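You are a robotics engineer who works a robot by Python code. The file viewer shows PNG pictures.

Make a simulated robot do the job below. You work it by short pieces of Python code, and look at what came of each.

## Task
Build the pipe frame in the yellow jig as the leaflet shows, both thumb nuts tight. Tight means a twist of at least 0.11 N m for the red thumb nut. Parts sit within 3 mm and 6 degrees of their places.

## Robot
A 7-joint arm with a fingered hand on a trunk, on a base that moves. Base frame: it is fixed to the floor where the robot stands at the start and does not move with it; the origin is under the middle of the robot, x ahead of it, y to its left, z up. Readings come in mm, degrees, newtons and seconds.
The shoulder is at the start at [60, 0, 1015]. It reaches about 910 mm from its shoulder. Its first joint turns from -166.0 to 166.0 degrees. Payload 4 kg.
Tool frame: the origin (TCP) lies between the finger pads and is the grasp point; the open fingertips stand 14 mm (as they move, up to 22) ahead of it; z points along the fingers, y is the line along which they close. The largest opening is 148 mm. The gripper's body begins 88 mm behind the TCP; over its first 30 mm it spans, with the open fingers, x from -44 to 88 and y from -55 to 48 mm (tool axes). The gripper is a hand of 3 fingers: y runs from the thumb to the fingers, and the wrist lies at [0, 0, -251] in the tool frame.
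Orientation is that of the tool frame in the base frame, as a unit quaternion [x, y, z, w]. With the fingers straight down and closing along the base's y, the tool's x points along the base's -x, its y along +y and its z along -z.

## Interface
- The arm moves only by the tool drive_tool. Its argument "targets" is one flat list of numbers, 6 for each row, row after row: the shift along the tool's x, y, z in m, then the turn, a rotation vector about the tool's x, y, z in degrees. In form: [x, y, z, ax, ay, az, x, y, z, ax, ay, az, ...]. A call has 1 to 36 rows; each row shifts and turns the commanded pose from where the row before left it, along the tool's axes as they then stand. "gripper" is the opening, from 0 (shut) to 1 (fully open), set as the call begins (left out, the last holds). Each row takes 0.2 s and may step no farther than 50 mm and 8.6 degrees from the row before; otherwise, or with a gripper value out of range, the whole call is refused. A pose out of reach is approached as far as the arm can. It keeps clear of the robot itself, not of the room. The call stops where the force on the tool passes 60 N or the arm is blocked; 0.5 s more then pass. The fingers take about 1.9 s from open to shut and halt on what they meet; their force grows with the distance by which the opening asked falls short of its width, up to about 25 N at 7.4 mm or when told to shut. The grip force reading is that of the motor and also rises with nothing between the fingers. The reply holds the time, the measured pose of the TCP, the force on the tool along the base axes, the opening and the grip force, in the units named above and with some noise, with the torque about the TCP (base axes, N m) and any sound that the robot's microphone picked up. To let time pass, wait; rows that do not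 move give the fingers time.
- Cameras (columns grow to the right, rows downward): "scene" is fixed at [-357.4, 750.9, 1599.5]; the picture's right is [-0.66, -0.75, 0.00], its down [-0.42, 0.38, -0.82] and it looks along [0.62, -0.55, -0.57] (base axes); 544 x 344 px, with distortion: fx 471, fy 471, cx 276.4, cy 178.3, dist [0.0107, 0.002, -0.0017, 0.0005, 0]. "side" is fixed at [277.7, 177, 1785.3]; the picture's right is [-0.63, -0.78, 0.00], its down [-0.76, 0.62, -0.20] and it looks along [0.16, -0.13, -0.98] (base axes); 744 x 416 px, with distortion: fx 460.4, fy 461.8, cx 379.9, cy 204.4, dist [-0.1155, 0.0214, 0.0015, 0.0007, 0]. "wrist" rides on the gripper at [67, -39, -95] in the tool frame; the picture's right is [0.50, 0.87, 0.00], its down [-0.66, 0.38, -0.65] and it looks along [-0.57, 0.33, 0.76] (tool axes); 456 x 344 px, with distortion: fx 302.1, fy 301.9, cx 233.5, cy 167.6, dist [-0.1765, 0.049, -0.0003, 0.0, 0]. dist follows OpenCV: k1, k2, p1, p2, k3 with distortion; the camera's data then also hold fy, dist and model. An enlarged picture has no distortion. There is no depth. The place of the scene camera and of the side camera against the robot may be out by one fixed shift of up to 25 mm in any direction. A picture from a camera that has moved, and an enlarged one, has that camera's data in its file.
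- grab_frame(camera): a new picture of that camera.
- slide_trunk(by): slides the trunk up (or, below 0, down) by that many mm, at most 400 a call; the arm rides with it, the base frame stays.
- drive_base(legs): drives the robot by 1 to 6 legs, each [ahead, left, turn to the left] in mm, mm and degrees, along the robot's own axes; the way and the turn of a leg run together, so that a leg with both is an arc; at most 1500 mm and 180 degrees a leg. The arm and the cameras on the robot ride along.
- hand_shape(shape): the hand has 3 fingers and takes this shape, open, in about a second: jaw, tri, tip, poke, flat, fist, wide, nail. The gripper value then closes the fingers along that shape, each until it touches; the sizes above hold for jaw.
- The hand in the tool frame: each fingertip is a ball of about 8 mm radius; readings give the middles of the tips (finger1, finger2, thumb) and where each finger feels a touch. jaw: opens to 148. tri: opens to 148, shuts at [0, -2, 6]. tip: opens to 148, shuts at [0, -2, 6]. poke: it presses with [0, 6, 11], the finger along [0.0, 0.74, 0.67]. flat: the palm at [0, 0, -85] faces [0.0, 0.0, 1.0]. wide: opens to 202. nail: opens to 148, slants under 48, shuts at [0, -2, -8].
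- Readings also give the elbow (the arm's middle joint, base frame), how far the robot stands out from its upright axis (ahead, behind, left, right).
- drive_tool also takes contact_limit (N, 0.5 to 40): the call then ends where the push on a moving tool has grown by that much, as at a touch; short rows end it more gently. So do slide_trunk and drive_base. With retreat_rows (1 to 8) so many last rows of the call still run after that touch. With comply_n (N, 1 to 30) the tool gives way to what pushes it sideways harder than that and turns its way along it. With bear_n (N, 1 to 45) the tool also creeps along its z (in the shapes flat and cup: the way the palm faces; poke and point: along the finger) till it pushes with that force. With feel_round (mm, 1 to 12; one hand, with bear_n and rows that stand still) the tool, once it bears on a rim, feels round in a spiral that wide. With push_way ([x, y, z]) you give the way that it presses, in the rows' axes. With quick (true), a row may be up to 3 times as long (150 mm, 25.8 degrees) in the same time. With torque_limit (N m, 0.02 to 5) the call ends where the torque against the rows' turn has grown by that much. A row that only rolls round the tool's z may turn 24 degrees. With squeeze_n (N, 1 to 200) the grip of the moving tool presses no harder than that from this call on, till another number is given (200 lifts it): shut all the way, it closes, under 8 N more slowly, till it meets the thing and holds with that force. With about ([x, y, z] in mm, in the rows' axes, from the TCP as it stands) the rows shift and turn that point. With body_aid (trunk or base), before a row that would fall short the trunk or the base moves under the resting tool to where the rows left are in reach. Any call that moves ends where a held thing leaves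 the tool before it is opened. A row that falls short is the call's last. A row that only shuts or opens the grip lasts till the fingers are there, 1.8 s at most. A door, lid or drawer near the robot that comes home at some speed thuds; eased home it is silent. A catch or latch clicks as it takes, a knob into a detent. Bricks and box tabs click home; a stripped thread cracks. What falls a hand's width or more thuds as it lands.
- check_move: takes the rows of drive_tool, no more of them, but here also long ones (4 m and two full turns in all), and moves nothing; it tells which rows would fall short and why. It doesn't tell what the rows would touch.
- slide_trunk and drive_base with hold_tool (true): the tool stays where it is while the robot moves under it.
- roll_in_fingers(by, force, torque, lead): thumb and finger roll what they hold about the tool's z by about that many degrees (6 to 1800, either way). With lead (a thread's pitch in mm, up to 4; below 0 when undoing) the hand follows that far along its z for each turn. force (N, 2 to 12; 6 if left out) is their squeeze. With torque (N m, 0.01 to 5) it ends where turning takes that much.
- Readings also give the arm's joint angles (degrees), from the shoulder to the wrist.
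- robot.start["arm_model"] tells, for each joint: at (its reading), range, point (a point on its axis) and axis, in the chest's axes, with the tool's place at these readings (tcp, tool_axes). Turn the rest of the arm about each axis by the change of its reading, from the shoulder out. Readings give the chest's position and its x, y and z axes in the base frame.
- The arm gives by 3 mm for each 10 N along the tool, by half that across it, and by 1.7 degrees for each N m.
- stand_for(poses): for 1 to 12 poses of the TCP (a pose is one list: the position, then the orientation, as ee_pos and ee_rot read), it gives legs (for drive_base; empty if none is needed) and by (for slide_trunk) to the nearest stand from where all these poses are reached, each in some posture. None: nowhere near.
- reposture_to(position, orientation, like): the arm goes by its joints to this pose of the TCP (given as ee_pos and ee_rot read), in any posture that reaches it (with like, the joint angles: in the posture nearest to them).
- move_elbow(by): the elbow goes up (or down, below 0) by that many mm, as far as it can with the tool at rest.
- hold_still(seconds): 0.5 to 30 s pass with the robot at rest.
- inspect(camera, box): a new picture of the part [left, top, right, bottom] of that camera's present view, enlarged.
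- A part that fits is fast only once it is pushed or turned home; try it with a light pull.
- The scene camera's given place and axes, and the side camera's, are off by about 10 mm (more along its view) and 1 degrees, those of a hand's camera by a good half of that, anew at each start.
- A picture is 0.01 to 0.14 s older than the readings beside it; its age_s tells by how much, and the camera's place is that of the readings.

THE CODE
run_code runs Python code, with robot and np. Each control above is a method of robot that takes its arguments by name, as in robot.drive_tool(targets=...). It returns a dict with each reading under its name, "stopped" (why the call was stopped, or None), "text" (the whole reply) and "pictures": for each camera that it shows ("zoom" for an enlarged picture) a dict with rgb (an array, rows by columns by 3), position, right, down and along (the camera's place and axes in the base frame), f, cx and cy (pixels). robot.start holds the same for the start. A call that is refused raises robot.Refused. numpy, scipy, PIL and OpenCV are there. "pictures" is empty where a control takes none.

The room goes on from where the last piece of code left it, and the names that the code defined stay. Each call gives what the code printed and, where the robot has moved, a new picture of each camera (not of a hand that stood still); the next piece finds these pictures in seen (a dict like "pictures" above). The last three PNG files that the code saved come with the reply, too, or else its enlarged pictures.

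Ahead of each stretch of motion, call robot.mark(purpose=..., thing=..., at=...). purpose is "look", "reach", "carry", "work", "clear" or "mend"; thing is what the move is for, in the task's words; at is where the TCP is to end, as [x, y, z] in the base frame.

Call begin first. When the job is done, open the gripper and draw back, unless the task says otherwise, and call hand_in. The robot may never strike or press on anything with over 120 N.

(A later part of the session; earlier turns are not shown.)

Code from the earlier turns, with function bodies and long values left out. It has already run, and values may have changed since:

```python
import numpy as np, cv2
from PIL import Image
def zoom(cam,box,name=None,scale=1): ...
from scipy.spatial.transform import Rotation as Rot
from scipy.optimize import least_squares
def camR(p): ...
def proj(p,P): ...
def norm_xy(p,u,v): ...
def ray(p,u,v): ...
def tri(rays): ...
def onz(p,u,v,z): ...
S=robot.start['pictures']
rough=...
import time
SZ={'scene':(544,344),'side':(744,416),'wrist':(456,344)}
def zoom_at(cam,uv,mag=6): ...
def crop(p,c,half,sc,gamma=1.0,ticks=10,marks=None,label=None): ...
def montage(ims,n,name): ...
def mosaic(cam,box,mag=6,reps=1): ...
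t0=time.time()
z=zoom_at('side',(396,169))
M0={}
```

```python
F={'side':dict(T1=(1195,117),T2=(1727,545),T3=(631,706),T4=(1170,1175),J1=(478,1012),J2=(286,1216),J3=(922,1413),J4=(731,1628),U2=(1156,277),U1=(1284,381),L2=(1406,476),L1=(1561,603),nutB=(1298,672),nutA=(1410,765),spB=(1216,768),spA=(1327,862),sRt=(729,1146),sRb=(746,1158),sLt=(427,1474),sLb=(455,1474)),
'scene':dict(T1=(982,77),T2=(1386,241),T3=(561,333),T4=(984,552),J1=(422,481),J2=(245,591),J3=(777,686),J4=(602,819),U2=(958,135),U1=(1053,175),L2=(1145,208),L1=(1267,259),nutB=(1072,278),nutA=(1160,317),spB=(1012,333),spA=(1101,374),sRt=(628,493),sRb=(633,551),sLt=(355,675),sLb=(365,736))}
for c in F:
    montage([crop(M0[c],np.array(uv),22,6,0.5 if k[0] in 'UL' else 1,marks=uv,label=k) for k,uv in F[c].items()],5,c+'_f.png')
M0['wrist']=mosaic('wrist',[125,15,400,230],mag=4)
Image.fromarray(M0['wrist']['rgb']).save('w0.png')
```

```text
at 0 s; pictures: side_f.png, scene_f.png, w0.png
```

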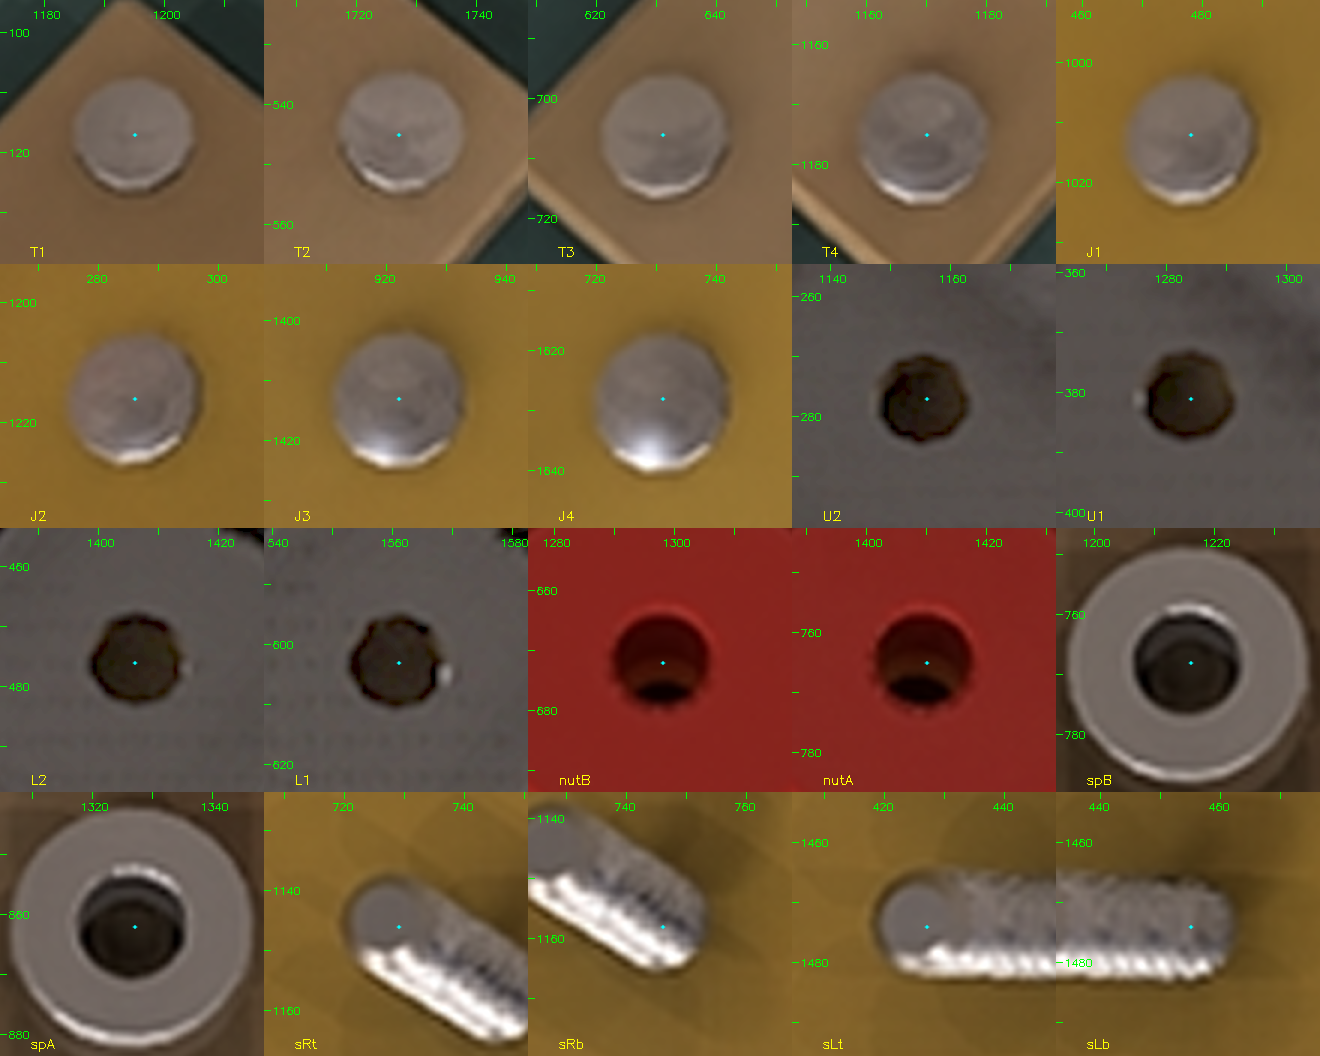

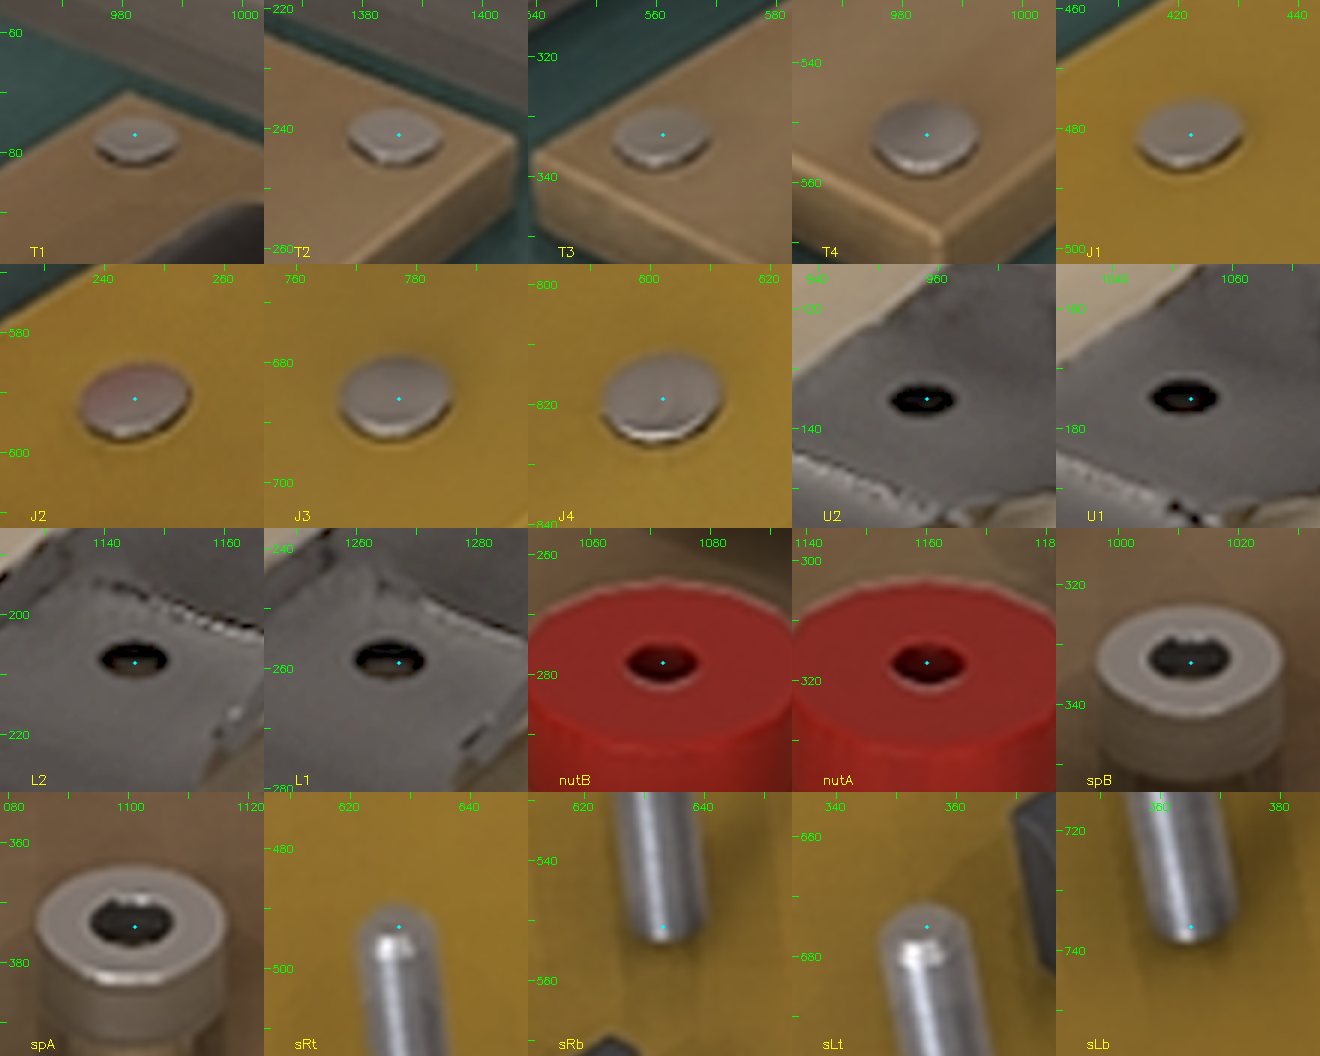

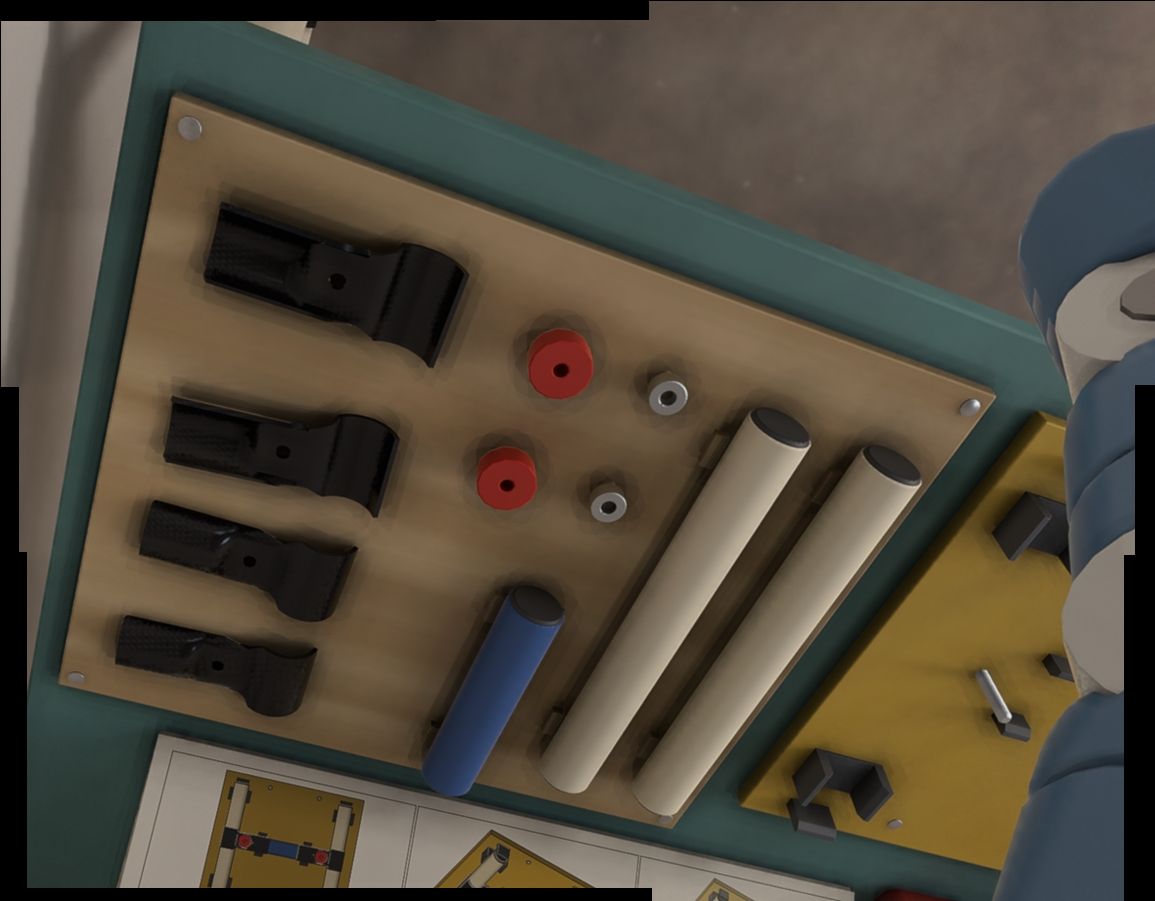

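```python
F['side']=dict(T1=(1194.8,116.8),T2=(1727.3,544.3),T3=(631.2,705.8),T4=(1169.6,1175.2),J1=(477.8,1012.6),J2=(285.9,1215.7),J3=(922,1412.8),J4=(730.8,1628.2),U2=(1155.5,276.9),U1=(1283.7,380.3),L2=(1406.2,475.3),L1=(1560.5,602.8),nutB=(1297.7,671.9),nutA=(1409.4,764.8),spB=(1215.4,767.8),spA=(1326.5,861.9),sRt=(727.3,1144.6),sRb=(745.3,1157.3),sLt=(425.5,1473.6),sLb=(454.3,1474.3))
F['scene']=dict(T1=(982.3,77.5),T2=(1385.4,240.9),T3=(560.8,333.1),T4=(983.8,551.9),J1=(421.8,480.6),J2=(244.9,590.9),J3=(776.5,685.1),J4=(601.9,818.3),U2=(957.4,135),U1=(1052,174.7),L2=(1144.8,207.7),L1=(1265.6,258.6),nutB=(1072,278.2),nutA=(1160.2,317.3),spB=(1011.8,332.4),spA=(1100.5,373.3),sRt=(627.5,492.5),sRb=(633.3,549.5),sLt=(354.7,674.5),sLb=(365,734))
F['wrist']=dict(T1=(76,678),T2=(189,127),T4=(970,407),J1=(895,824),U2=(217,665),U1=(249,561),L2=(283,452),L1=(338,281),nutB=(507,485),nutA=(561,370),spB=(609,507),spA=(668,398),sRt=(1007,719),sRb=(982,675))
c='wrist'
montage([crop(M0[c],np.array(uv),22,6,0.5 if k[0] in 'UL' else 1,marks=uv,label=k) for k,uv in F[c].items()],5,c+'_f.png')
np.set_printoptions(precision=4)
for i in range(4):
    r=robot.grab_frame(camera='wrist'); p=r['pictures']['wrist']
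    print(list(r.keys()),p['position'],p['right'],p['down'],p['along'],p['age_s'])
print({a:b for a,b in M0['wrist'].items() if a!='rgb'})
print([m for m in dir(robot) if not m.startswith('_')])
```

```text
['stopped', 'text', 'taken', 'pictures'] [ 307.8 -178.8 1197.9] [-0.4991  0.8666 -0.0015] [0.6542 0.3779 0.6551] [ 0.5682  0.3259 -0.7556] 0.044
['stopped', 'text', 'taken', 'pictures'] [ 307.8 -178.8 1197.9] [-0.4991  0.8666 -0.0015] [0.6542 0.3779 0.6551] [ 0.5682  0.3259 -0.7556] 0.044
['stopped', 'text', 'taken', 'pictures'] [ 307.8 -178.8 1197.9] [-0.4991  0.8666 -0.0015] [0.6542 0.3779 0.6551] [ 0.5682  0.3259 -0.7556] 0.044
['stopped', 'text', 'taken', 'pictures'] [ 307.8 -178.8 1197.9] [-0.4991  0.8666 -0.0015] [0.6542 0.3779 0.6551] [ 0.5682  0.3259 -0.7556] 0.044
{'position': array([ 307.8, -178.8, 1197.9]), 'right': array([-0.4991,  0.8666, -0.0015]), 'down': array([0.6542, 0.3779, 0.6551]), 'along': array([ 0.5682,  0.3259, -0.7556]), 'f': np.float64(1146.0), 'cx': np.float64(451.0), 'cy': np.float64(642.0)}
['Refused', 'start']
at 0 s; pictures: wrist_f.png
```

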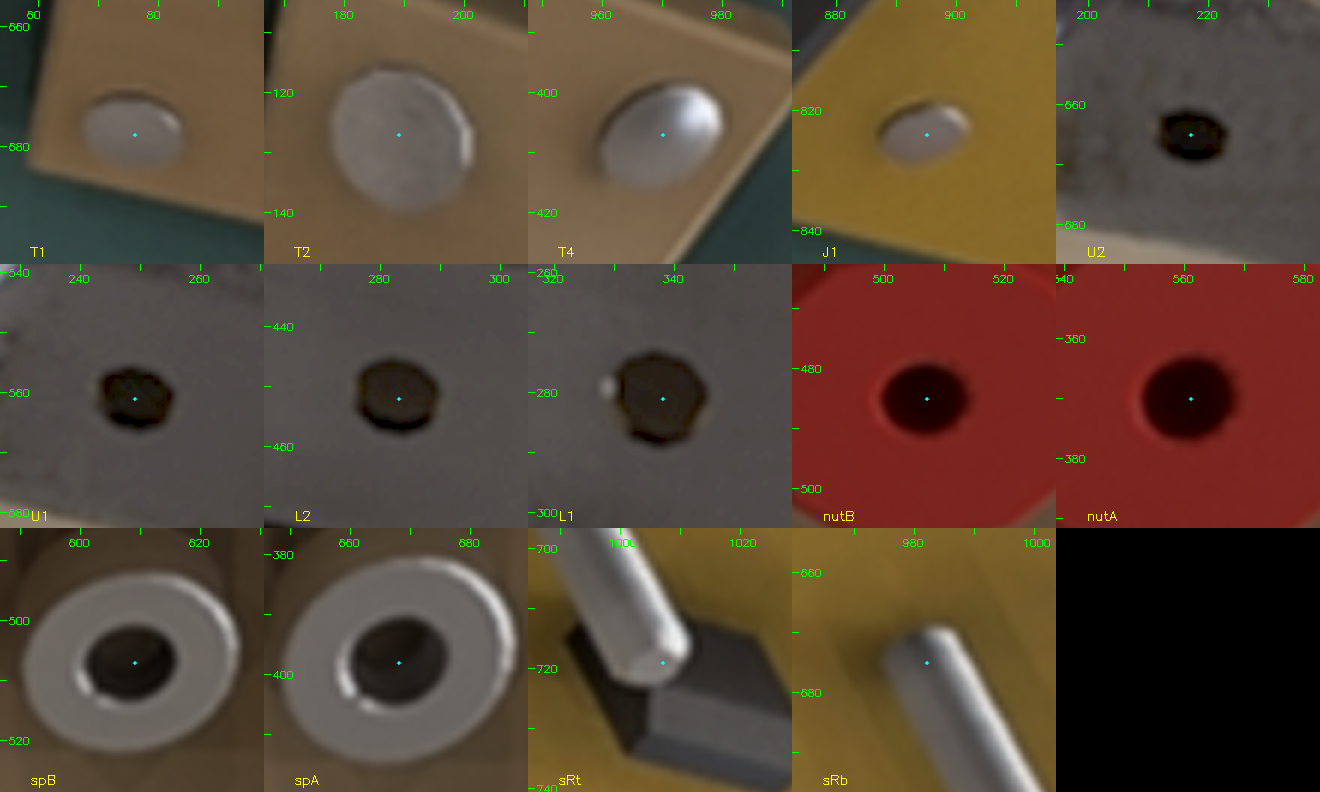

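```python
np.set_printoptions(precision=2)
F['wrist']=dict(T1=(75.8,677.6),T2=(189.3,127.6),T4=(969.6,407.4),J1=(894.7,823.9),U2=(217.2,665.4),U1=(249,561.2),L2=(282.7,451.7),L1=(337.7,281),nutB=(506.6,485.1),nutA=(560.6,370),spB=(608.3,507),spA=(668,397.7),sRt=(1005.5,719),sRb=(981.5,674))
WC_p=np.array([67.1,-38.75,-95.]); 
_r=np.array([0.5,0.866025,0]); _a=np.array([-0.5674*1,0.3276,0.7555]); _a/=np.linalg.norm(_a); _a-=_r*(_a@_r); _a/=np.linalg.norm(_a)
WC_R=np.array([_r,np.cross(_a,_r),_a]).T
OBS=[]   # (cam, shot, name, xn, yn, sigma_n)
SHOT={}  # id -> (pos, R)
def addobs(cam,shot,pic,d,sig=0.5):
    for k,uv in d.items():
        x,y=norm_xy(pic,uv[0],uv[1]); s=uv[2] if len(uv)>2 else sig
        OBS[:]=[o for o in OBS if not (o[0]==cam and o[1]==shot and o[2]==k)]
        OBS.append((cam,shot,k,x,y,s/pic['f']))
SHOT[0]=(np.array([374.5,-139.0,1104.5]),Rot.from_quat([0,1,0,0]).as_matrix())
for c in F: addobs(c,0,M0[c],{k:(v+(1.0,) if k[:2] in('sR','sL') else v) for k,v in F[c].items()})
NOM={c:(np.array(S[c]['position']),camR(S[c])) for c in ('side','scene')}
PT={}; CAL={'side':np.zeros(6),'scene':np.zeros(6),'wrist':np.zeros(6)}; SD={}
PRI={}  # name -> (xyz, sigma)
SHSIG={}
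def rv(v): return Rot.from_rotvec(np.radians(v)).as_matrix()
def toolpose(shot,sd=None):
    p,R=SHOT[shot]; d=(SD if sd is None else sd).get(shot,np.zeros(6)); return p+d[:3],rv(d[3:])@R
def campose(cam,shot=None,cal=None,sd=None,tool=None):
    d=(CAL if cal is None else cal)[cam]
    if cam=='wrist':
        p,R=toolpose(shot,sd) if tool is None else tool
        return p+R@(WC_p+d[:3]),R@rv(d[3:])@WC_R
    p,R=NOM[cam]; return p+d[:3],rv(d[3:])@R
def calpic(cam,pic,shot=None,tool=None):
    p,R=campose(cam,shot,tool=tool); q=dict(pic); q.update(position=p,right=R[:,0],down=R[:,1],along=R[:,2]); return q
SAMEZ=[(['T1','T2','T3','T4'],0.1),(['J1','J2','J3','J4'],0.1),(['nutA','nutB'],0.1),(['spA','spB'],0.1),(['sRt','sLt'],0.1),(['sRb','sLb'],0.1)]
VERT=[('sRt','sRb'),('sLt','sLb')]
def bundle(verbose=True):
    # names starting with '@' are fixed in the tool frame
    names=sorted({o[2] for o in OBS}); 
    names=[n for n in names if sum(o[2]==n for o in OBS)>=2 or n in PRI]
    obs=[o for o in OBS if o[2] in names]
    shots=sorted({o[1] for o in obs if o[0]=='wrist' or o[2][0]=='@'})
    for n in names:
        if n not in PT:
            if n in PRI: PT[n]=np.array(PRI[n][0],float); continue
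            rs=[]
            for o in obs:
                if o[2]==n:
                    p,R=campose(o[0],o[1]); d=R@np.array([o[3],o[4],1]); d/=np.linalg.norm(d)
                    if n[0]=='@':
                        tp,tR=toolpose(o[1]); p=tR.T@(p-tp); d=tR.T@d
                    rs.append((p,d))
            PT[n]=tri(rs)[0]
    cams=['side','scene','wrist']
    x0=np.concatenate([CAL[c] for c in cams]+[SD.get(s,np.zeros(6)) for s in shots]+[PT[n] for n in names])
    def unpack(x):
        cal={c:x[6*i:6*i+6] for i,c in enumerate(cams)}; k=18
        sd={s:x[k+6*i:k+6*i+6] for i,s in enumerate(shots)}; k+=6*len(shots)
        pt={n:x[k+3*i:k+3*i+3] for i,n in enumerate(names)}
        return cal,sd,pt
    def res(x):
        cal,sd,pt=unpack(x); r=[]
        tp={s:toolpose(s,sd) for s in shots}
        cp={c:campose(c,cal=cal) for c in ('side','scene')}
        wr=rv(cal['wrist'][3:])@WC_R; wp=WC_p+cal['wrist'][:3]
        for o in obs:
            P=pt[o[2]]
            if o[2][0]=='@': P=tp[o[1]][0]+tp[o[1]][1]@P
            if o[0]=='wrist': p,R=tp[o[1]]; p,R=p+R@wp,R@wr
            else: p,R=cp[o[0]]
            X=(P-p)@R; r+=[(X[0]/X[2]-o[3])/o[5],(X[1]/X[2]-o[4])/o[5]]
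        for c in cams: r+=list(cal[c]/(np.array([4,4,4,.5,.5,.5]) if c=='wrist' else np.array([18,18,18,1,1,1])))
        for s in shots:
            a,b=SHSIG.get(s,(0.6,0.12)); r+=list(sd[s]/np.array([a,a,a,b,b,b]))
        for g,s in SAMEZ:
            g=[n for n in g if n in pt]
            if len(g)>1:
                m=np.mean([pt[n][2] for n in g]); r+=[(pt[n][2]-m)/s for n in g]
        for a,b in VERT: r+=list((pt[a]-pt[b])[:2]/0.1)
        for n in PRI:
            if n in pt: r+=list((pt[n]-PRI[n][0])/PRI[n][1])
        return np.array(r)
    sol=least_squares(res,x0,loss='soft_l1',f_scale=2.0,x_scale='jac')
    cal,sd,pt=unpack(sol.x); CAL.update(cal); SD.update(sd); PT.update(pt)
    cov=np.linalg.pinv(sol.jac.T@sol.jac); sc,ss,sp=unpack(np.sqrt(np.diag(cov)))
    r=res(sol.x)[:2*len(obs)].reshape(-1,2)
    if verbose:
        print('rms',np.sqrt((r**2).mean()))
        for c in cams: print(c,CAL[c],'+-',sc[c])
        if verbose>1:
            for s in shots: print('shot',s,SD[s])
        for n in names: print(n,PT[n],'+-',sp[n])
        for o,e in zip(obs,r):
            if np.abs(e).max()>2.5: print('out',o[:3],e)
bundle()
H0={}
H0['side']=mosaic('side',[420,40,560,185]); H0['scene']=mosaic('scene',[295,0,400,110])
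for c in H0: Image.fromarray(H0[c]['rgb']).save(c+'_h.png')
```

```text
rms 0.22122254630393579
side [-4.97 -4.92 -8.31  0.1   0.16  0.05] +- [5.15 6.24 8.46 0.18 0.2  0.38]
scene [ -5.89   6.87 -10.96   0.12   0.13  -0.18] +- [11.32 13.46  6.63  0.08  0.06  0.38]
wrist [-0.53 -0.09 -0.92 -0.72  0.36  0.01] +- [3.88 3.91 3.91 0.17 0.16 0.38]
J1 [616.67 298.96 779.85] +- [6.81 7.36 7.63]
J2 [599.16 398.82 779.87] +- [6.95 8.46 7.63]
J3 [392.99 259.78 779.85] +- [4.98 6.62 7.63]
J4 [375.63 359.65 779.87] +- [5.27 7.75 7.63]
L1 [ 481.81 -119.66  786.6 ] +- [4.91 4.2  7.5 ]
L2 [ 559.74 -106.69  786.3 ] +- [5.62 4.39 7.51]
T1 [ 734.72 -140.55  777.84] +- [7.59 5.03 7.61]
T2 [ 460.94 -188.33  777.84] +- [4.77 4.29 7.61]
T3 [678.15 183.04 777.83] +- [7.2  6.33 7.61]
T4 [404.46 135.21 777.82] +- [4.68 5.36 7.61]
U1 [621.82 -95.45 782.84] +- [6.27 4.59 7.55]
U2 [688.   -83.54 782.99] +- [7.02 4.84 7.56]
nutA [466.36 -30.78 798.48] +- [4.81 4.32 7.36]
nutB [521.28 -21.19 798.48] +- [5.28 4.48 7.36]
sLb [482.77 405.33 779.57] +- [6.02 8.38 7.63]
sLt [482.76 405.32 812.1 ] +- [6.02 8.38 7.25]
sRb [509.31 253.52 779.58] +- [5.71 6.68 7.63]
sRt [509.31 253.49 812.08] +- [5.71 6.68 7.25]
spA [458.22  16.07 791.21] +- [4.8  4.53 7.44]
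spB [513.22  25.6  791.2 ] +- [5.26 4.7  7.44]
at 0 s; pictures: side_h.png, scene_h.png
```

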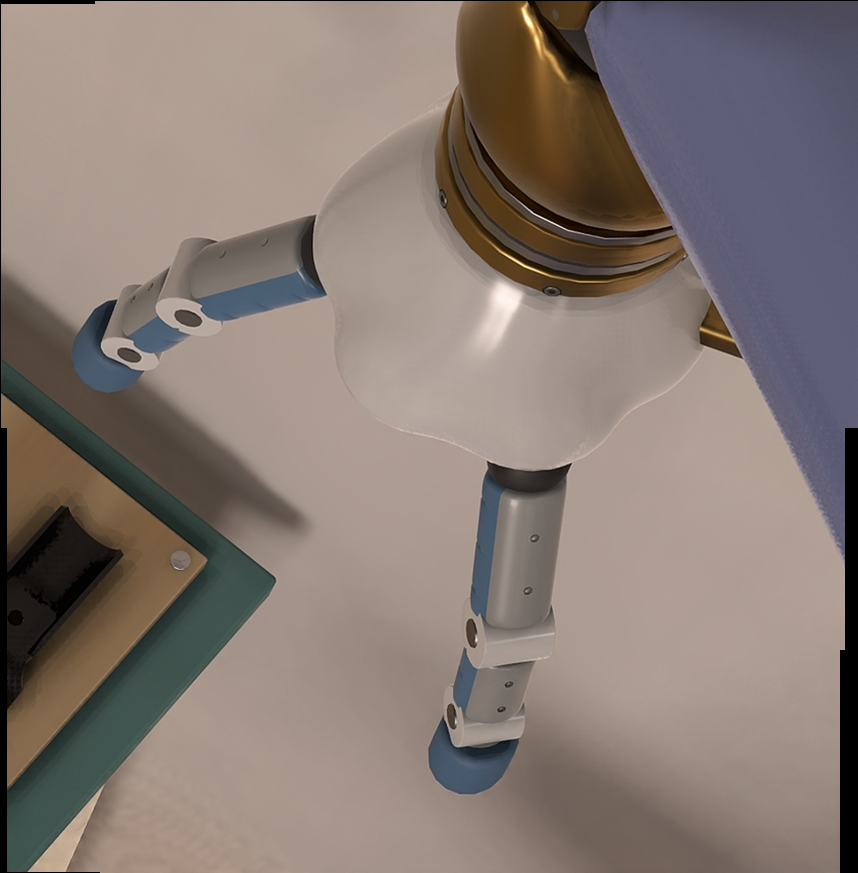

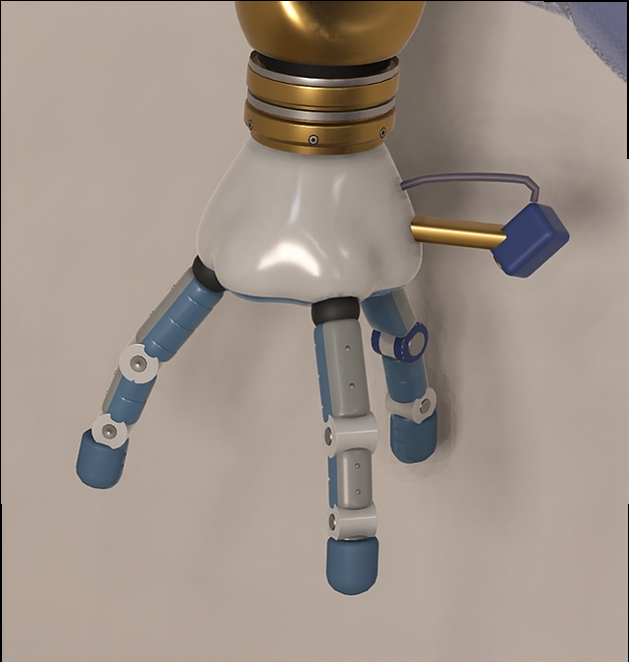

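```python
G={'side':{'@r1':(443,199),'@r2':(552,291),'@r3':(684,257),'@a1':(188,318),'@a2':(129,354),'@b1':(471,633),'@b2':(452,716),'@s1':(535,538),'@s2':(528,591),'@s3':(509,684),'@s4':(501,709)},
'scene':{'@r1':(250,125),'@r2':(313,140),'@r3':(383,132),'@a1':(138,363),'@a2':(109,432),'@b1':(327,436),'@b2':(332,523),'@s1':(348,347),'@s2':(352,386),'@s3':(357,466),'@s4':(359,492)}}
for c in G:
    montage([crop(H0[c],np.array(uv),18,6,marks=uv,label=k) for k,uv in G[c].items()],6,c+'_f.png')
for k in G['side']:
    P,e=tri([ray(calpic(c,H0[c]),*G[c][k]) for c in G]); tp,tR=toolpose(0); print(k,tR.T@(P-tp),e)
tp,tR=toolpose(0)
ims=[]
for c in G:
    q=calpic(c,H0[c]); uv=proj(q,[tp+tR@np.array(t) for t in robot.start['fingertips']])
    for u in uv: ims.append(crop(H0[c],u,60,2,marks=u,ticks=20))
montage(ims,3,'tips.png')
```

```text
@r1 [ -22.49   26.62 -150.32] [0.10741268114685579, 0.10741268114702718]
@r2 [   7.68   22.88 -150.29] [0.12087652365627076, 0.12087652365620802]
@r3 [  19.98   -4.21 -150.71] [0.4026178454046528, 0.40261784540482554]
@a1 [-64.56  40.05 -42.7 ] [0.0660678438642943, 0.06606784386428934]
@a2 [-75.47  44.65  -9.43] [0.04668187507254896, 0.04668187507237969]
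@b1 [ 42.97  40.53 -42.36] [0.1669358086057053, 0.16693580860573076]
@b2 [53.54 45.22 -9.26] [0.12568168778552094, 0.12568168778549738]
@s1 [ 38.18  26.87 -75.02] [0.006215176657623129, 0.0062151766575420965]
@s2 [ 45.63  31.08 -61.87] [0.08084300515715738, 0.08084300515711279]
@s3 [ 58.08  38.34 -33.54] [0.16379766882358526, 0.16379766882364102]
@s4 [ 61.26  39.91 -23.7 ] [0.1695167227333323, 0.16951672273303342]
at 0 s; pictures: side_f.png, scene_f.png, tips.png
```

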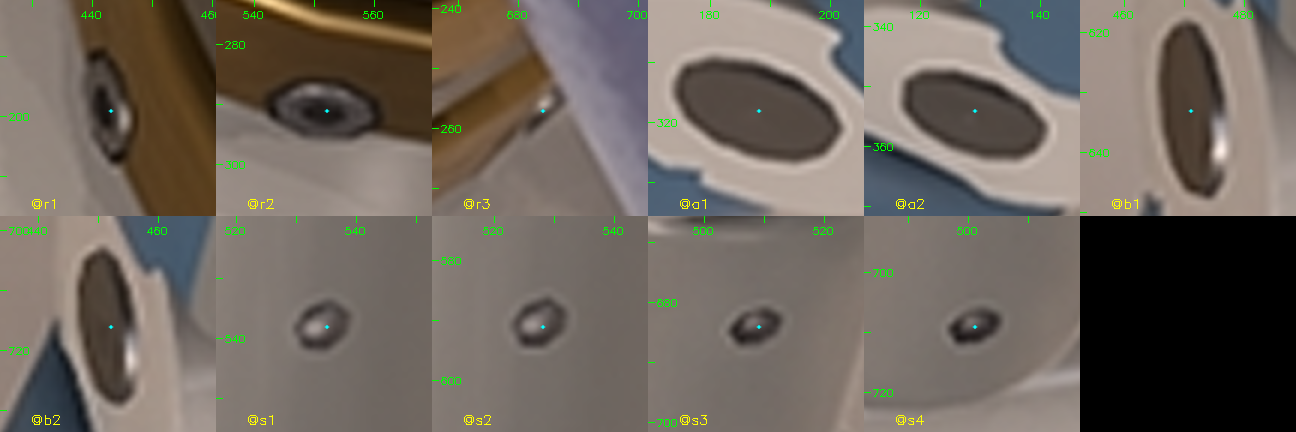

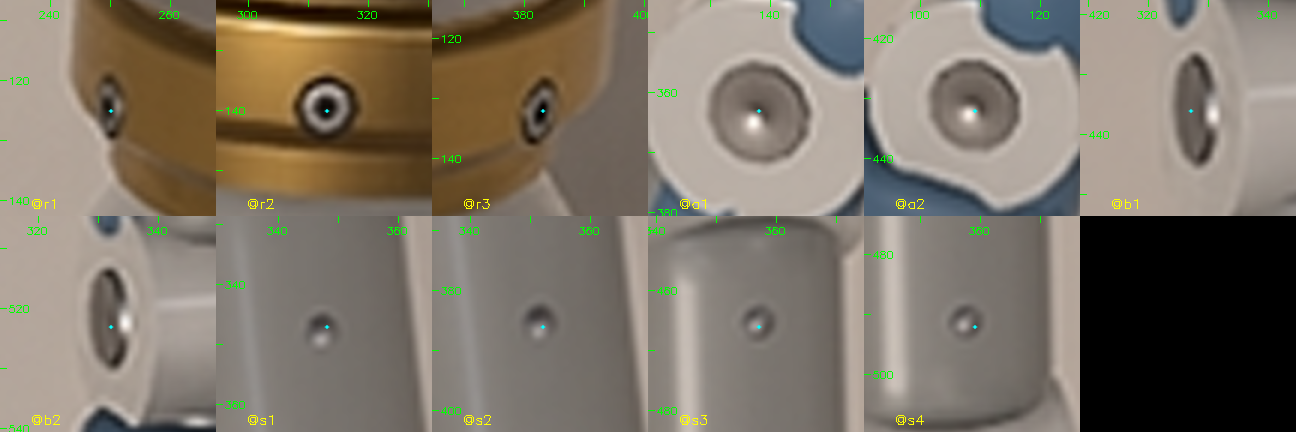

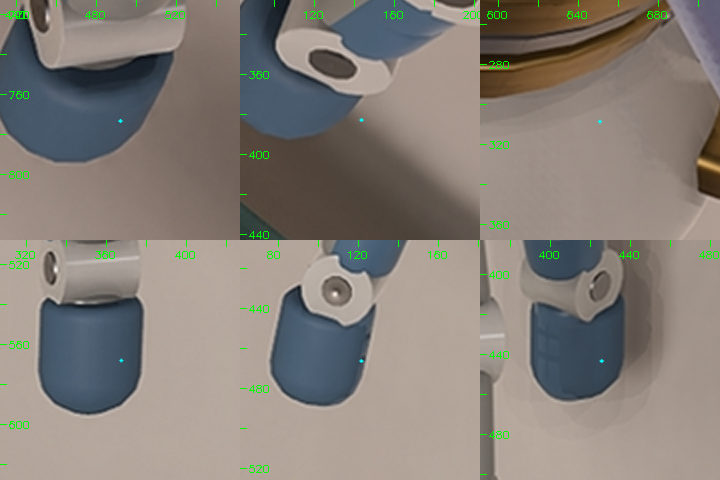

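```python
G={'side':{'@r1':(442.6,198.5),'@r2':(551.5,290.7),'@r3':(683.7,256.5,1.5),'@a1':(187.9,317.8),'@a2':(129,354.6),'@b1':(471.2,632.8),'@b2':(451.3,715.9),'@s1':(534.3,537.8),'@s2':(527.4,590.4),'@s3':(508.5,684),'@s4':(501,708.9)},
'scene':{'@r1':(250,124.4),'@r2':(312.8,139.3),'@r3':(382.4,132.5),'@a1':(138,363.2),'@a2':(108.8,431),'@b1':(327.7,435.8),'@b2':(331.7,521.6),'@s1':(347.1,347.7),'@s2':(351.5,385.2),'@s3':(356.9,465.3),'@s4':(357.6,491.3)}}
G['scene'].update({'@f1':(351.6,572,2.),'@f2':(101,465,2.),'@f3':(413,440,2.)})
G['side'].update({'@f1':(469,760,4.),'@f2':(107,360,4.)})
for c in G: addobs(c,0,H0[c],G[c])
PRI['@f1']=(np.array([70.8,41.,6]),np.array([.4,.4,1.5])); PRI['@f2']=(np.array([-70.8,41,6]),np.array([.4,.4,1.5])); PRI['@f3']=(np.array([0,-81.8,6]),np.array([.4,.4,1.5]))
def extra(pt):
    r=[]
    ring=[k for k in range(6) if '@r%d'%k in pt]
    if ring:
        Q=np.array([rv([0,0,60*k])@pt['@r%d'%k] for k in ring]); r+=list(((Q-Q.mean(0))/0.1).ravel())
    for a,b in (('@a1','@b1'),('@a2','@b2')):
        if a in pt: r+=list((pt[a]*[-1,1,1]-pt[b])/0.3)
    return r
import inspect as _ins
def bundle(verbose=True,show=None):
    names=sorted({o[2] for o in OBS}); 
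    names=[n for n in names if sum(o[2]==n for o in OBS)>=2 or n in PRI]
    obs=[o for o in OBS if o[2] in names]
    shots=sorted({o[1] for o in obs if o[0]=='wrist' or o[2][0]=='@'})
    for n in names:
        if n not in PT:
            if n in PRI: PT[n]=np.array(PRI[n][0],float); continue
            rs=[]
            for o in obs:
                if o[2]==n:
                    p,R=campose(o[0],o[1]); d=R@np.array([o[3],o[4],1]); d/=np.linalg.norm(d)
                    if n[0]=='@':
                        tp,tR=toolpose(o[1]); p=tR.T@(p-tp); d=tR.T@d
                    rs.append((p,d))
            PT[n]=tri(rs)[0]
    cams=['side','scene','wrist']
    x0=np.concatenate([CAL[c] for c in cams]+[SD.get(s,np.zeros(6)) for s in shots]+[PT[n] for n in names])
    ni={n:i for i,n in enumerate(names)}; si={s:i for i,s in enumerate(shots)}
    oP=np.array([ni[o[2]] for o in obs]); oS=np.array([si.get(o[1],0) for o in obs]); oT=np.array([o[2][0]=='@' for o in obs])
    oC=np.array([cams.index(o[0]) for o in obs]); oU=np.array([o[3:5] for o in obs]); oSg=np.array([o[5] for o in obs])
    SP=np.array([SHOT[s][0] for s in shots]); SR=np.array([SHOT[s][1] for s in shots])
    ssig=np.array([[SHSIG.get(s,(0.6,0.12))[0]]*3+[SHSIG.get(s,(0.6,0.12))[1]]*3 for s in shots])
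    def unpack(x):
        cal={c:x[6*i:6*i+6] for i,c in enumerate(cams)}; k=18
        sd={s:x[k+6*i:k+6*i+6] for i,s in enumerate(shots)}; k+=6*len(shots)
        pt={n:x[k+3*i:k+3*i+3] for i,n in enumerate(names)}
        return cal,sd,pt
    def res(x):
        cal,sd,pt=unpack(x)
        D=x[18:18+6*len(shots)].reshape(-1,6); PP=x[18+6*len(shots):].reshape(-1,3)
        tP=(SP+D[:,:3])[oS]; tR=(Rot.from_rotvec(np.radians(D[:,3:])).as_matrix()@SR)[oS]
        P=PP[oP].copy(); P[oT]=(tP+np.einsum('nij,nj->ni',tR,P))[oT]
        wr=rv(cal['wrist'][3:])@WC_R; wp=WC_p+cal['wrist'][:3]
        cP=tP+tR@wp; cR=tR@wr
        for i,c in enumerate(cams[:2]):
            p,R=campose(c,cal=cal); cP[oC==i]=p; cR[oC==i]=R
        X=np.einsum('ni,nij->nj',P-cP,cR)
        r=list(((X[:,:2]/X[:,2:]-oU)/oSg[:,None]).ravel())
        for c in cams: r+=list(cal[c]/(np.array([4,4,4,.5,.5,.5]) if c=='wrist' else np.array([18,18,18,1,1,1])))
        r+=list((D/ssig).ravel())
        for g,s in SAMEZ:
            g=[n for n in g if n in pt]
            if len(g)>1:
                m=np.mean([pt[n][2] for n in g]); r+=[(pt[n][2]-m)/s for n in g]
        for a,b in VERT: r+=list((pt[a]-pt[b])[:2]/0.1)
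        for n in PRI:
            if n in pt: r+=list((pt[n]-PRI[n][0])/PRI[n][1])
        r+=extra(pt)
        return np.array(r)
    sol=least_squares(res,x0,x_scale='jac')
    sol=least_squares(res,sol.x,loss='soft_l1',f_scale=2.0,x_scale='jac',max_nfev=30)
    cal,sd,pt=unpack(sol.x); CAL.update(cal); SD.update(sd); PT.update(pt)
    cov=np.linalg.pinv(sol.jac.T@sol.jac); sc,ss,sp=unpack(np.sqrt(np.diag(cov)))
    r=res(sol.x)[:2*len(obs)].reshape(-1,2)
    if verbose:
        print('rms',np.sqrt((r**2).mean()))
        for c in cams: print(c,CAL[c],'+-',sc[c])
        if verbose>1:
            for s in shots: print('shot',s,SD[s])
        for n in names:
            if show is None or n in show: print(n,PT[n],'+-',sp[n])
        for o,e in zip(obs,r):
            if np.abs(e).max()>2.5: print('out',o[:3],e)
bundle(2)
```

```text
rms 0.3281423598744495
side [-13.33 -13.28 -25.76   0.04   0.14   0.27] +- [1.77 2.54 4.66 0.12 0.1  0.17]
scene [  3.56 -22.89 -22.45   0.11   0.14   0.05] +- [5.66 6.42 3.75 0.07 0.06 0.17]
wrist [ 7.16  1.7  -1.87 -0.69  0.43 -0.23] +- [0.94 0.92 1.42 0.15 0.12 0.13]
shot 0 [ 0.01  0.04  0.04  0.04 -0.02 -0.02]
@a1 [-52.23  40.03 -44.92] +- [0.39 0.41 1.08]
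@a2 [-62.39  44.97 -13.45] +- [0.46 0.47 1.05]
@b1 [ 52.12  40.05 -44.89] +- [0.38 0.42 1.08]
@b2 [ 62.29  44.98 -13.44] +- [0.45 0.49 1.04]
@f1 [71.08 40.97  6.38] +- [0.4  0.38 1.09]
@f2 [-70.69  41.07   5.96] +- [0.39 0.39 1.07]
@f3 [  0.04 -81.84   5.64] +- [0.38 0.39 1.08]
@r1 [ -11.54   27.08 -149.56] +- [0.18 0.23 1.44]
@r2 [  17.68   23.48 -149.6 ] +- [0.2  0.22 1.44]
@r3 [  29.22   -3.52 -149.54] +- [0.25 0.19 1.44]
@s1 [ 47.1   26.99 -76.14] +- [0.36 0.35 1.16]
@s2 [ 54.41  31.17 -64.04] +- [0.41 0.38 1.13]
@s3 [ 66.67  38.15 -36.61] +- [0.49 0.45 1.08]
@s4 [ 69.61  39.8  -27.14] +- [0.51 0.47 1.07]
J1 [597.38 287.01 793.46] +- [2.13 3.09 2.64]
J2 [580.02 383.68 793.48] +- [2.19 3.71 2.65]
J3 [380.81 248.21 793.47] +- [1.28 2.81 2.64]
J4 [363.61 344.9  793.48] +- [1.5  3.44 2.64]
L1 [ 468.3  -119.13  800.08] +- [1.17 1.17 2.53]
L2 [ 543.78 -106.28  799.78] +- [1.57 1.22 2.54]
T1 [ 713.5  -138.47  791.57] +- [2.71 1.49 2.59]
T2 [ 448.35 -185.78  791.58] +- [1.14 1.33 2.59]
T3 [657.38 174.92 791.56] +- [2.35 2.43 2.59]
T4 [392.37 127.58 791.57] +- [1.06 2.06 2.59]
U1 [603.9  -95.17 796.41] +- [1.94 1.29 2.57]
U2 [668.   -83.38 796.54] +- [2.36 1.39 2.58]
nutA [452.99 -33.04 811.59] +- [1.07 1.27 2.45]
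nutB [506.17 -23.54 811.59] +- [1.33 1.32 2.45]
sLb [467.23 389.56 793.2 ] +- [1.76 3.73 2.65]
sLt [467.22 389.55 824.73] +- [1.76 3.73 2.46]
sRb [493.52 242.59 793.21] +- [1.56 2.77 2.65]
sRt [493.52 242.56 824.72] +- [1.56 2.77 2.46]
spA [444.92  12.34 804.55] +- [1.06 1.44 2.5 ]
spB [498.18  21.77 804.54] +- [1.31 1.5  2.5 ]
at 0 s; pictures: none, as the robot has not moved
```

```python
def save(im,name): Image.fromarray(im).save(name)
a=crop(M0['side'],np.array([1490,545]),210,3,0.45,ticks=20)
b=crop(M0['scene'],np.array([1200,235]),150,4,0.45,ticks=20)
c=crop(M0['wrist'],np.array([310,360]),180,3,0.45,ticks=20)
save(a,'a.png');save(b[200:1000],'b.png');save(c,'c.png')
```

```text
at 0 s; pictures: a.png, b.png, c.png
```

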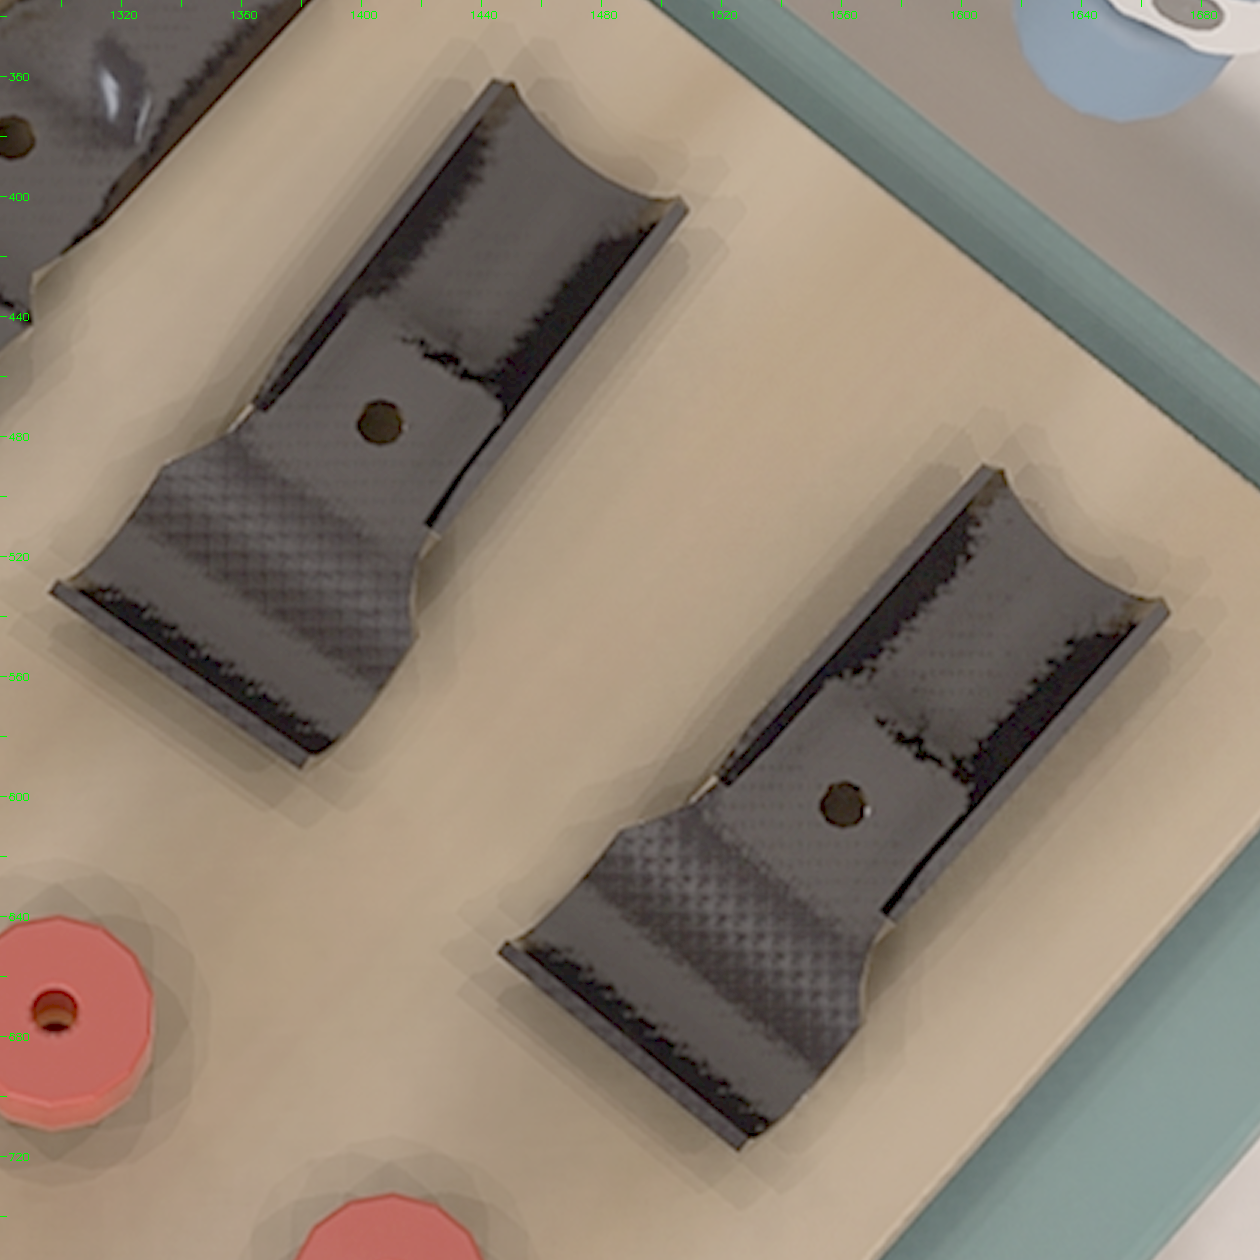

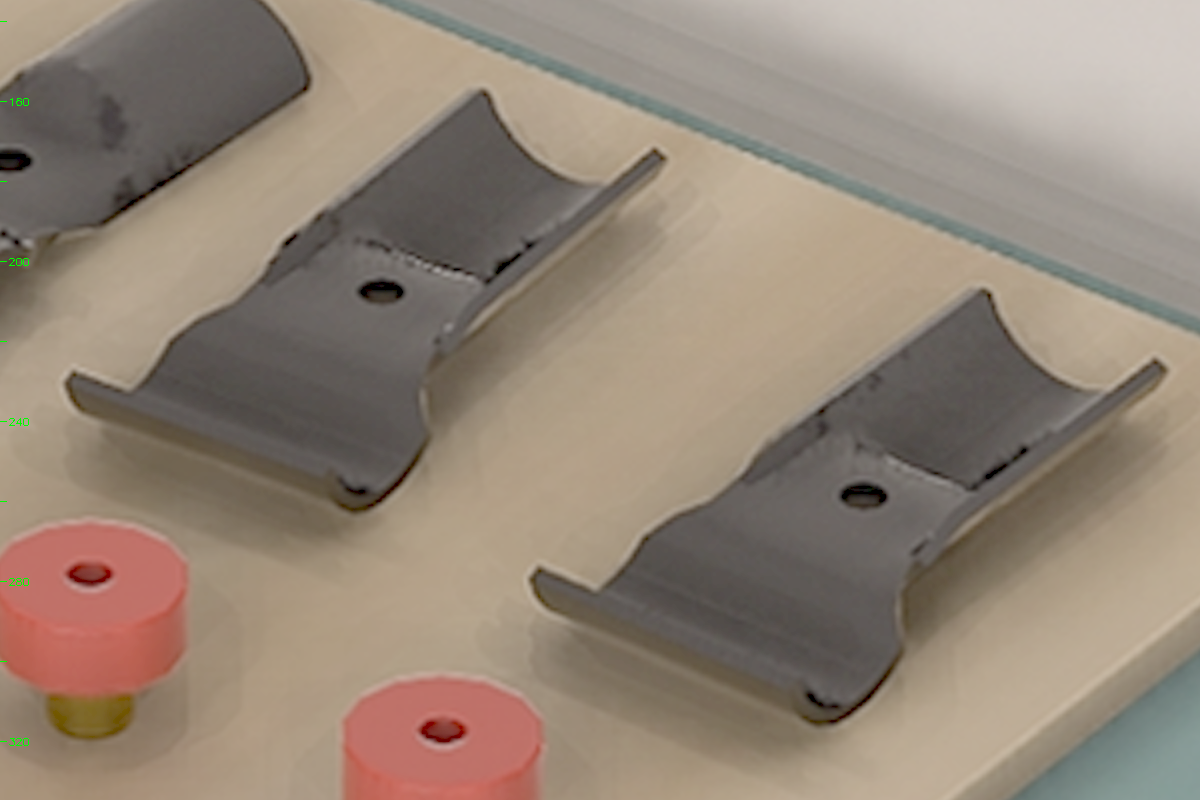

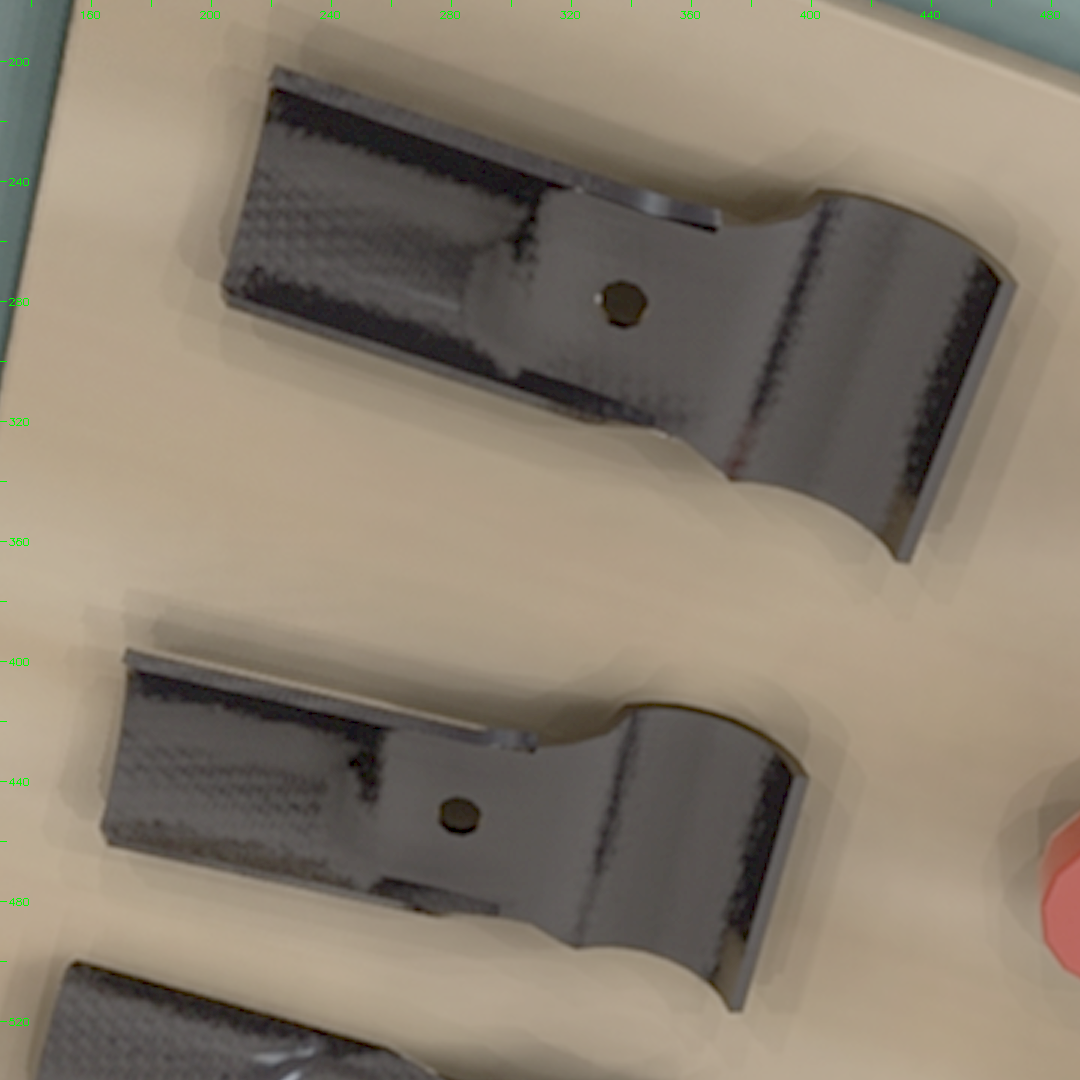

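```python
def unc(xy,x0,y0,sc): return (x0+(xy[0]-(sc-1)/2)/sc, y0+(xy[1]-(sc-1)/2)/sc)
C={'L1':dict(sf=((985,465),(978,289),(225,300)),sn=((1169,612),(1167,370),(275,66)),df=((500,952),(531,578),(908,562)),dn=((740,1150),None,(1016,286)),wf=((620,830),(645,540),(732,479)),wn=((860,1024),(903,650),(820,192)),nn=((888,920),None,(720,215))),
'L2':dict(sf=((494,79),(475,90),(105,841)),sn=((689,210),(667,158),(126,649)),df=((50,592),(66,383),(742,1010)),dn=((301,768),None,(808,776)),wf=((163,465),(172,343),(577,947)),wn=((417,634),(430,440),(625,707)))}
org={'side':(1280,335,3),'scene':(1050,135,4),'wrist':(130,180,3)}
FC={}
for n in C:
    Q={}
    for k,v in C[n].items():
        rs=[]
        for c,xy in zip(('side','scene','wrist'),v):
            if xy: 
                uv=unc(xy,*org[c]); rs.append(ray(calpic(c,M0[c],0),*uv)); FC.setdefault(c,{})[n+k]=uv
        Q[k],e=tri(rs); print(n,k,Q[k],np.round(e,2))
    ax=(Q['df']+Q['dn']-Q['sf']-Q['sn']); ang=np.degrees(np.arctan2(-ax[0],ax[1])); print('yaw',ang)
    for k in Q: print('   ',k,rv([0,0,-ang])@(Q[k]-PT[n]))
a=crop(M0['side'],np.array([1220,335]),190,3,0.45,ticks=20)
b=crop(M0['scene'],np.array([1000,160]),140,4,0.45,ticks=20)
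c=crop(M0['wrist'],np.array([240,610]),140,4,0.45,ticks=20)
save(a,'a.png');save(b[160:960],'b.png');save(c,'c.png')
```

```text
L1 sf [ 490.72 -161.23  802.38] [0.26 0.26 0.03]
L1 sn [ 461.94 -166.79  801.57] [0.18 0.02 0.16]
L1 df [479.84 -72.99 802.44] [0.12 0.07 0.07]
L1 dn [441.49 -79.77 803.1 ] [0.11 0.11]
L1 wf [484.04 -96.45 795.7 ] [0.2  0.12 0.15]
L1 wn [ 446.09 -104.16  794.8 ] [0.22 0.2  0.14]
L1 nn [ 453.27 -114.05  799.07] [0.18 0.18]
yaw 10.134877563033873
    sf [ 14.66 -45.39   2.3 ]
    sn [-14.65 -45.8    1.48]
    df [19.48 43.39  2.36]
    dn [-19.46  43.47   3.01]
    wf [19.48 19.56 -4.38]
    wn [-19.23  18.64  -5.29]
    nn [-13.9    7.64  -1.01]
L2 sf [ 569.45 -146.3   802.23] [0.28 0.24 0.05]
L2 sn [ 540.83 -154.28  801.78] [0.21 0.04 0.25]
L2 df [551.38 -59.18 802.31] [0.1  0.05 0.08]
L2 dn [513.8  -69.05 802.24] [0.06 0.06]
L2 wf [557.52 -82.42 795.63] [0.2  0.2  0.16]
L2 wn [520.51 -93.4  794.28] [0.18 0.29 0.34]
yaw 14.663425925876151
    sf [ 14.71 -45.22   2.44]
    sn [-15.   -45.69   2.  ]
    df [19.28 43.64  2.53]
    dn [-19.57  43.6    2.46]
    wf [19.33 19.6  -4.15]
    wn [-19.25  18.35  -5.5 ]
at 0 s; pictures: a.png, b.png, c.png
```

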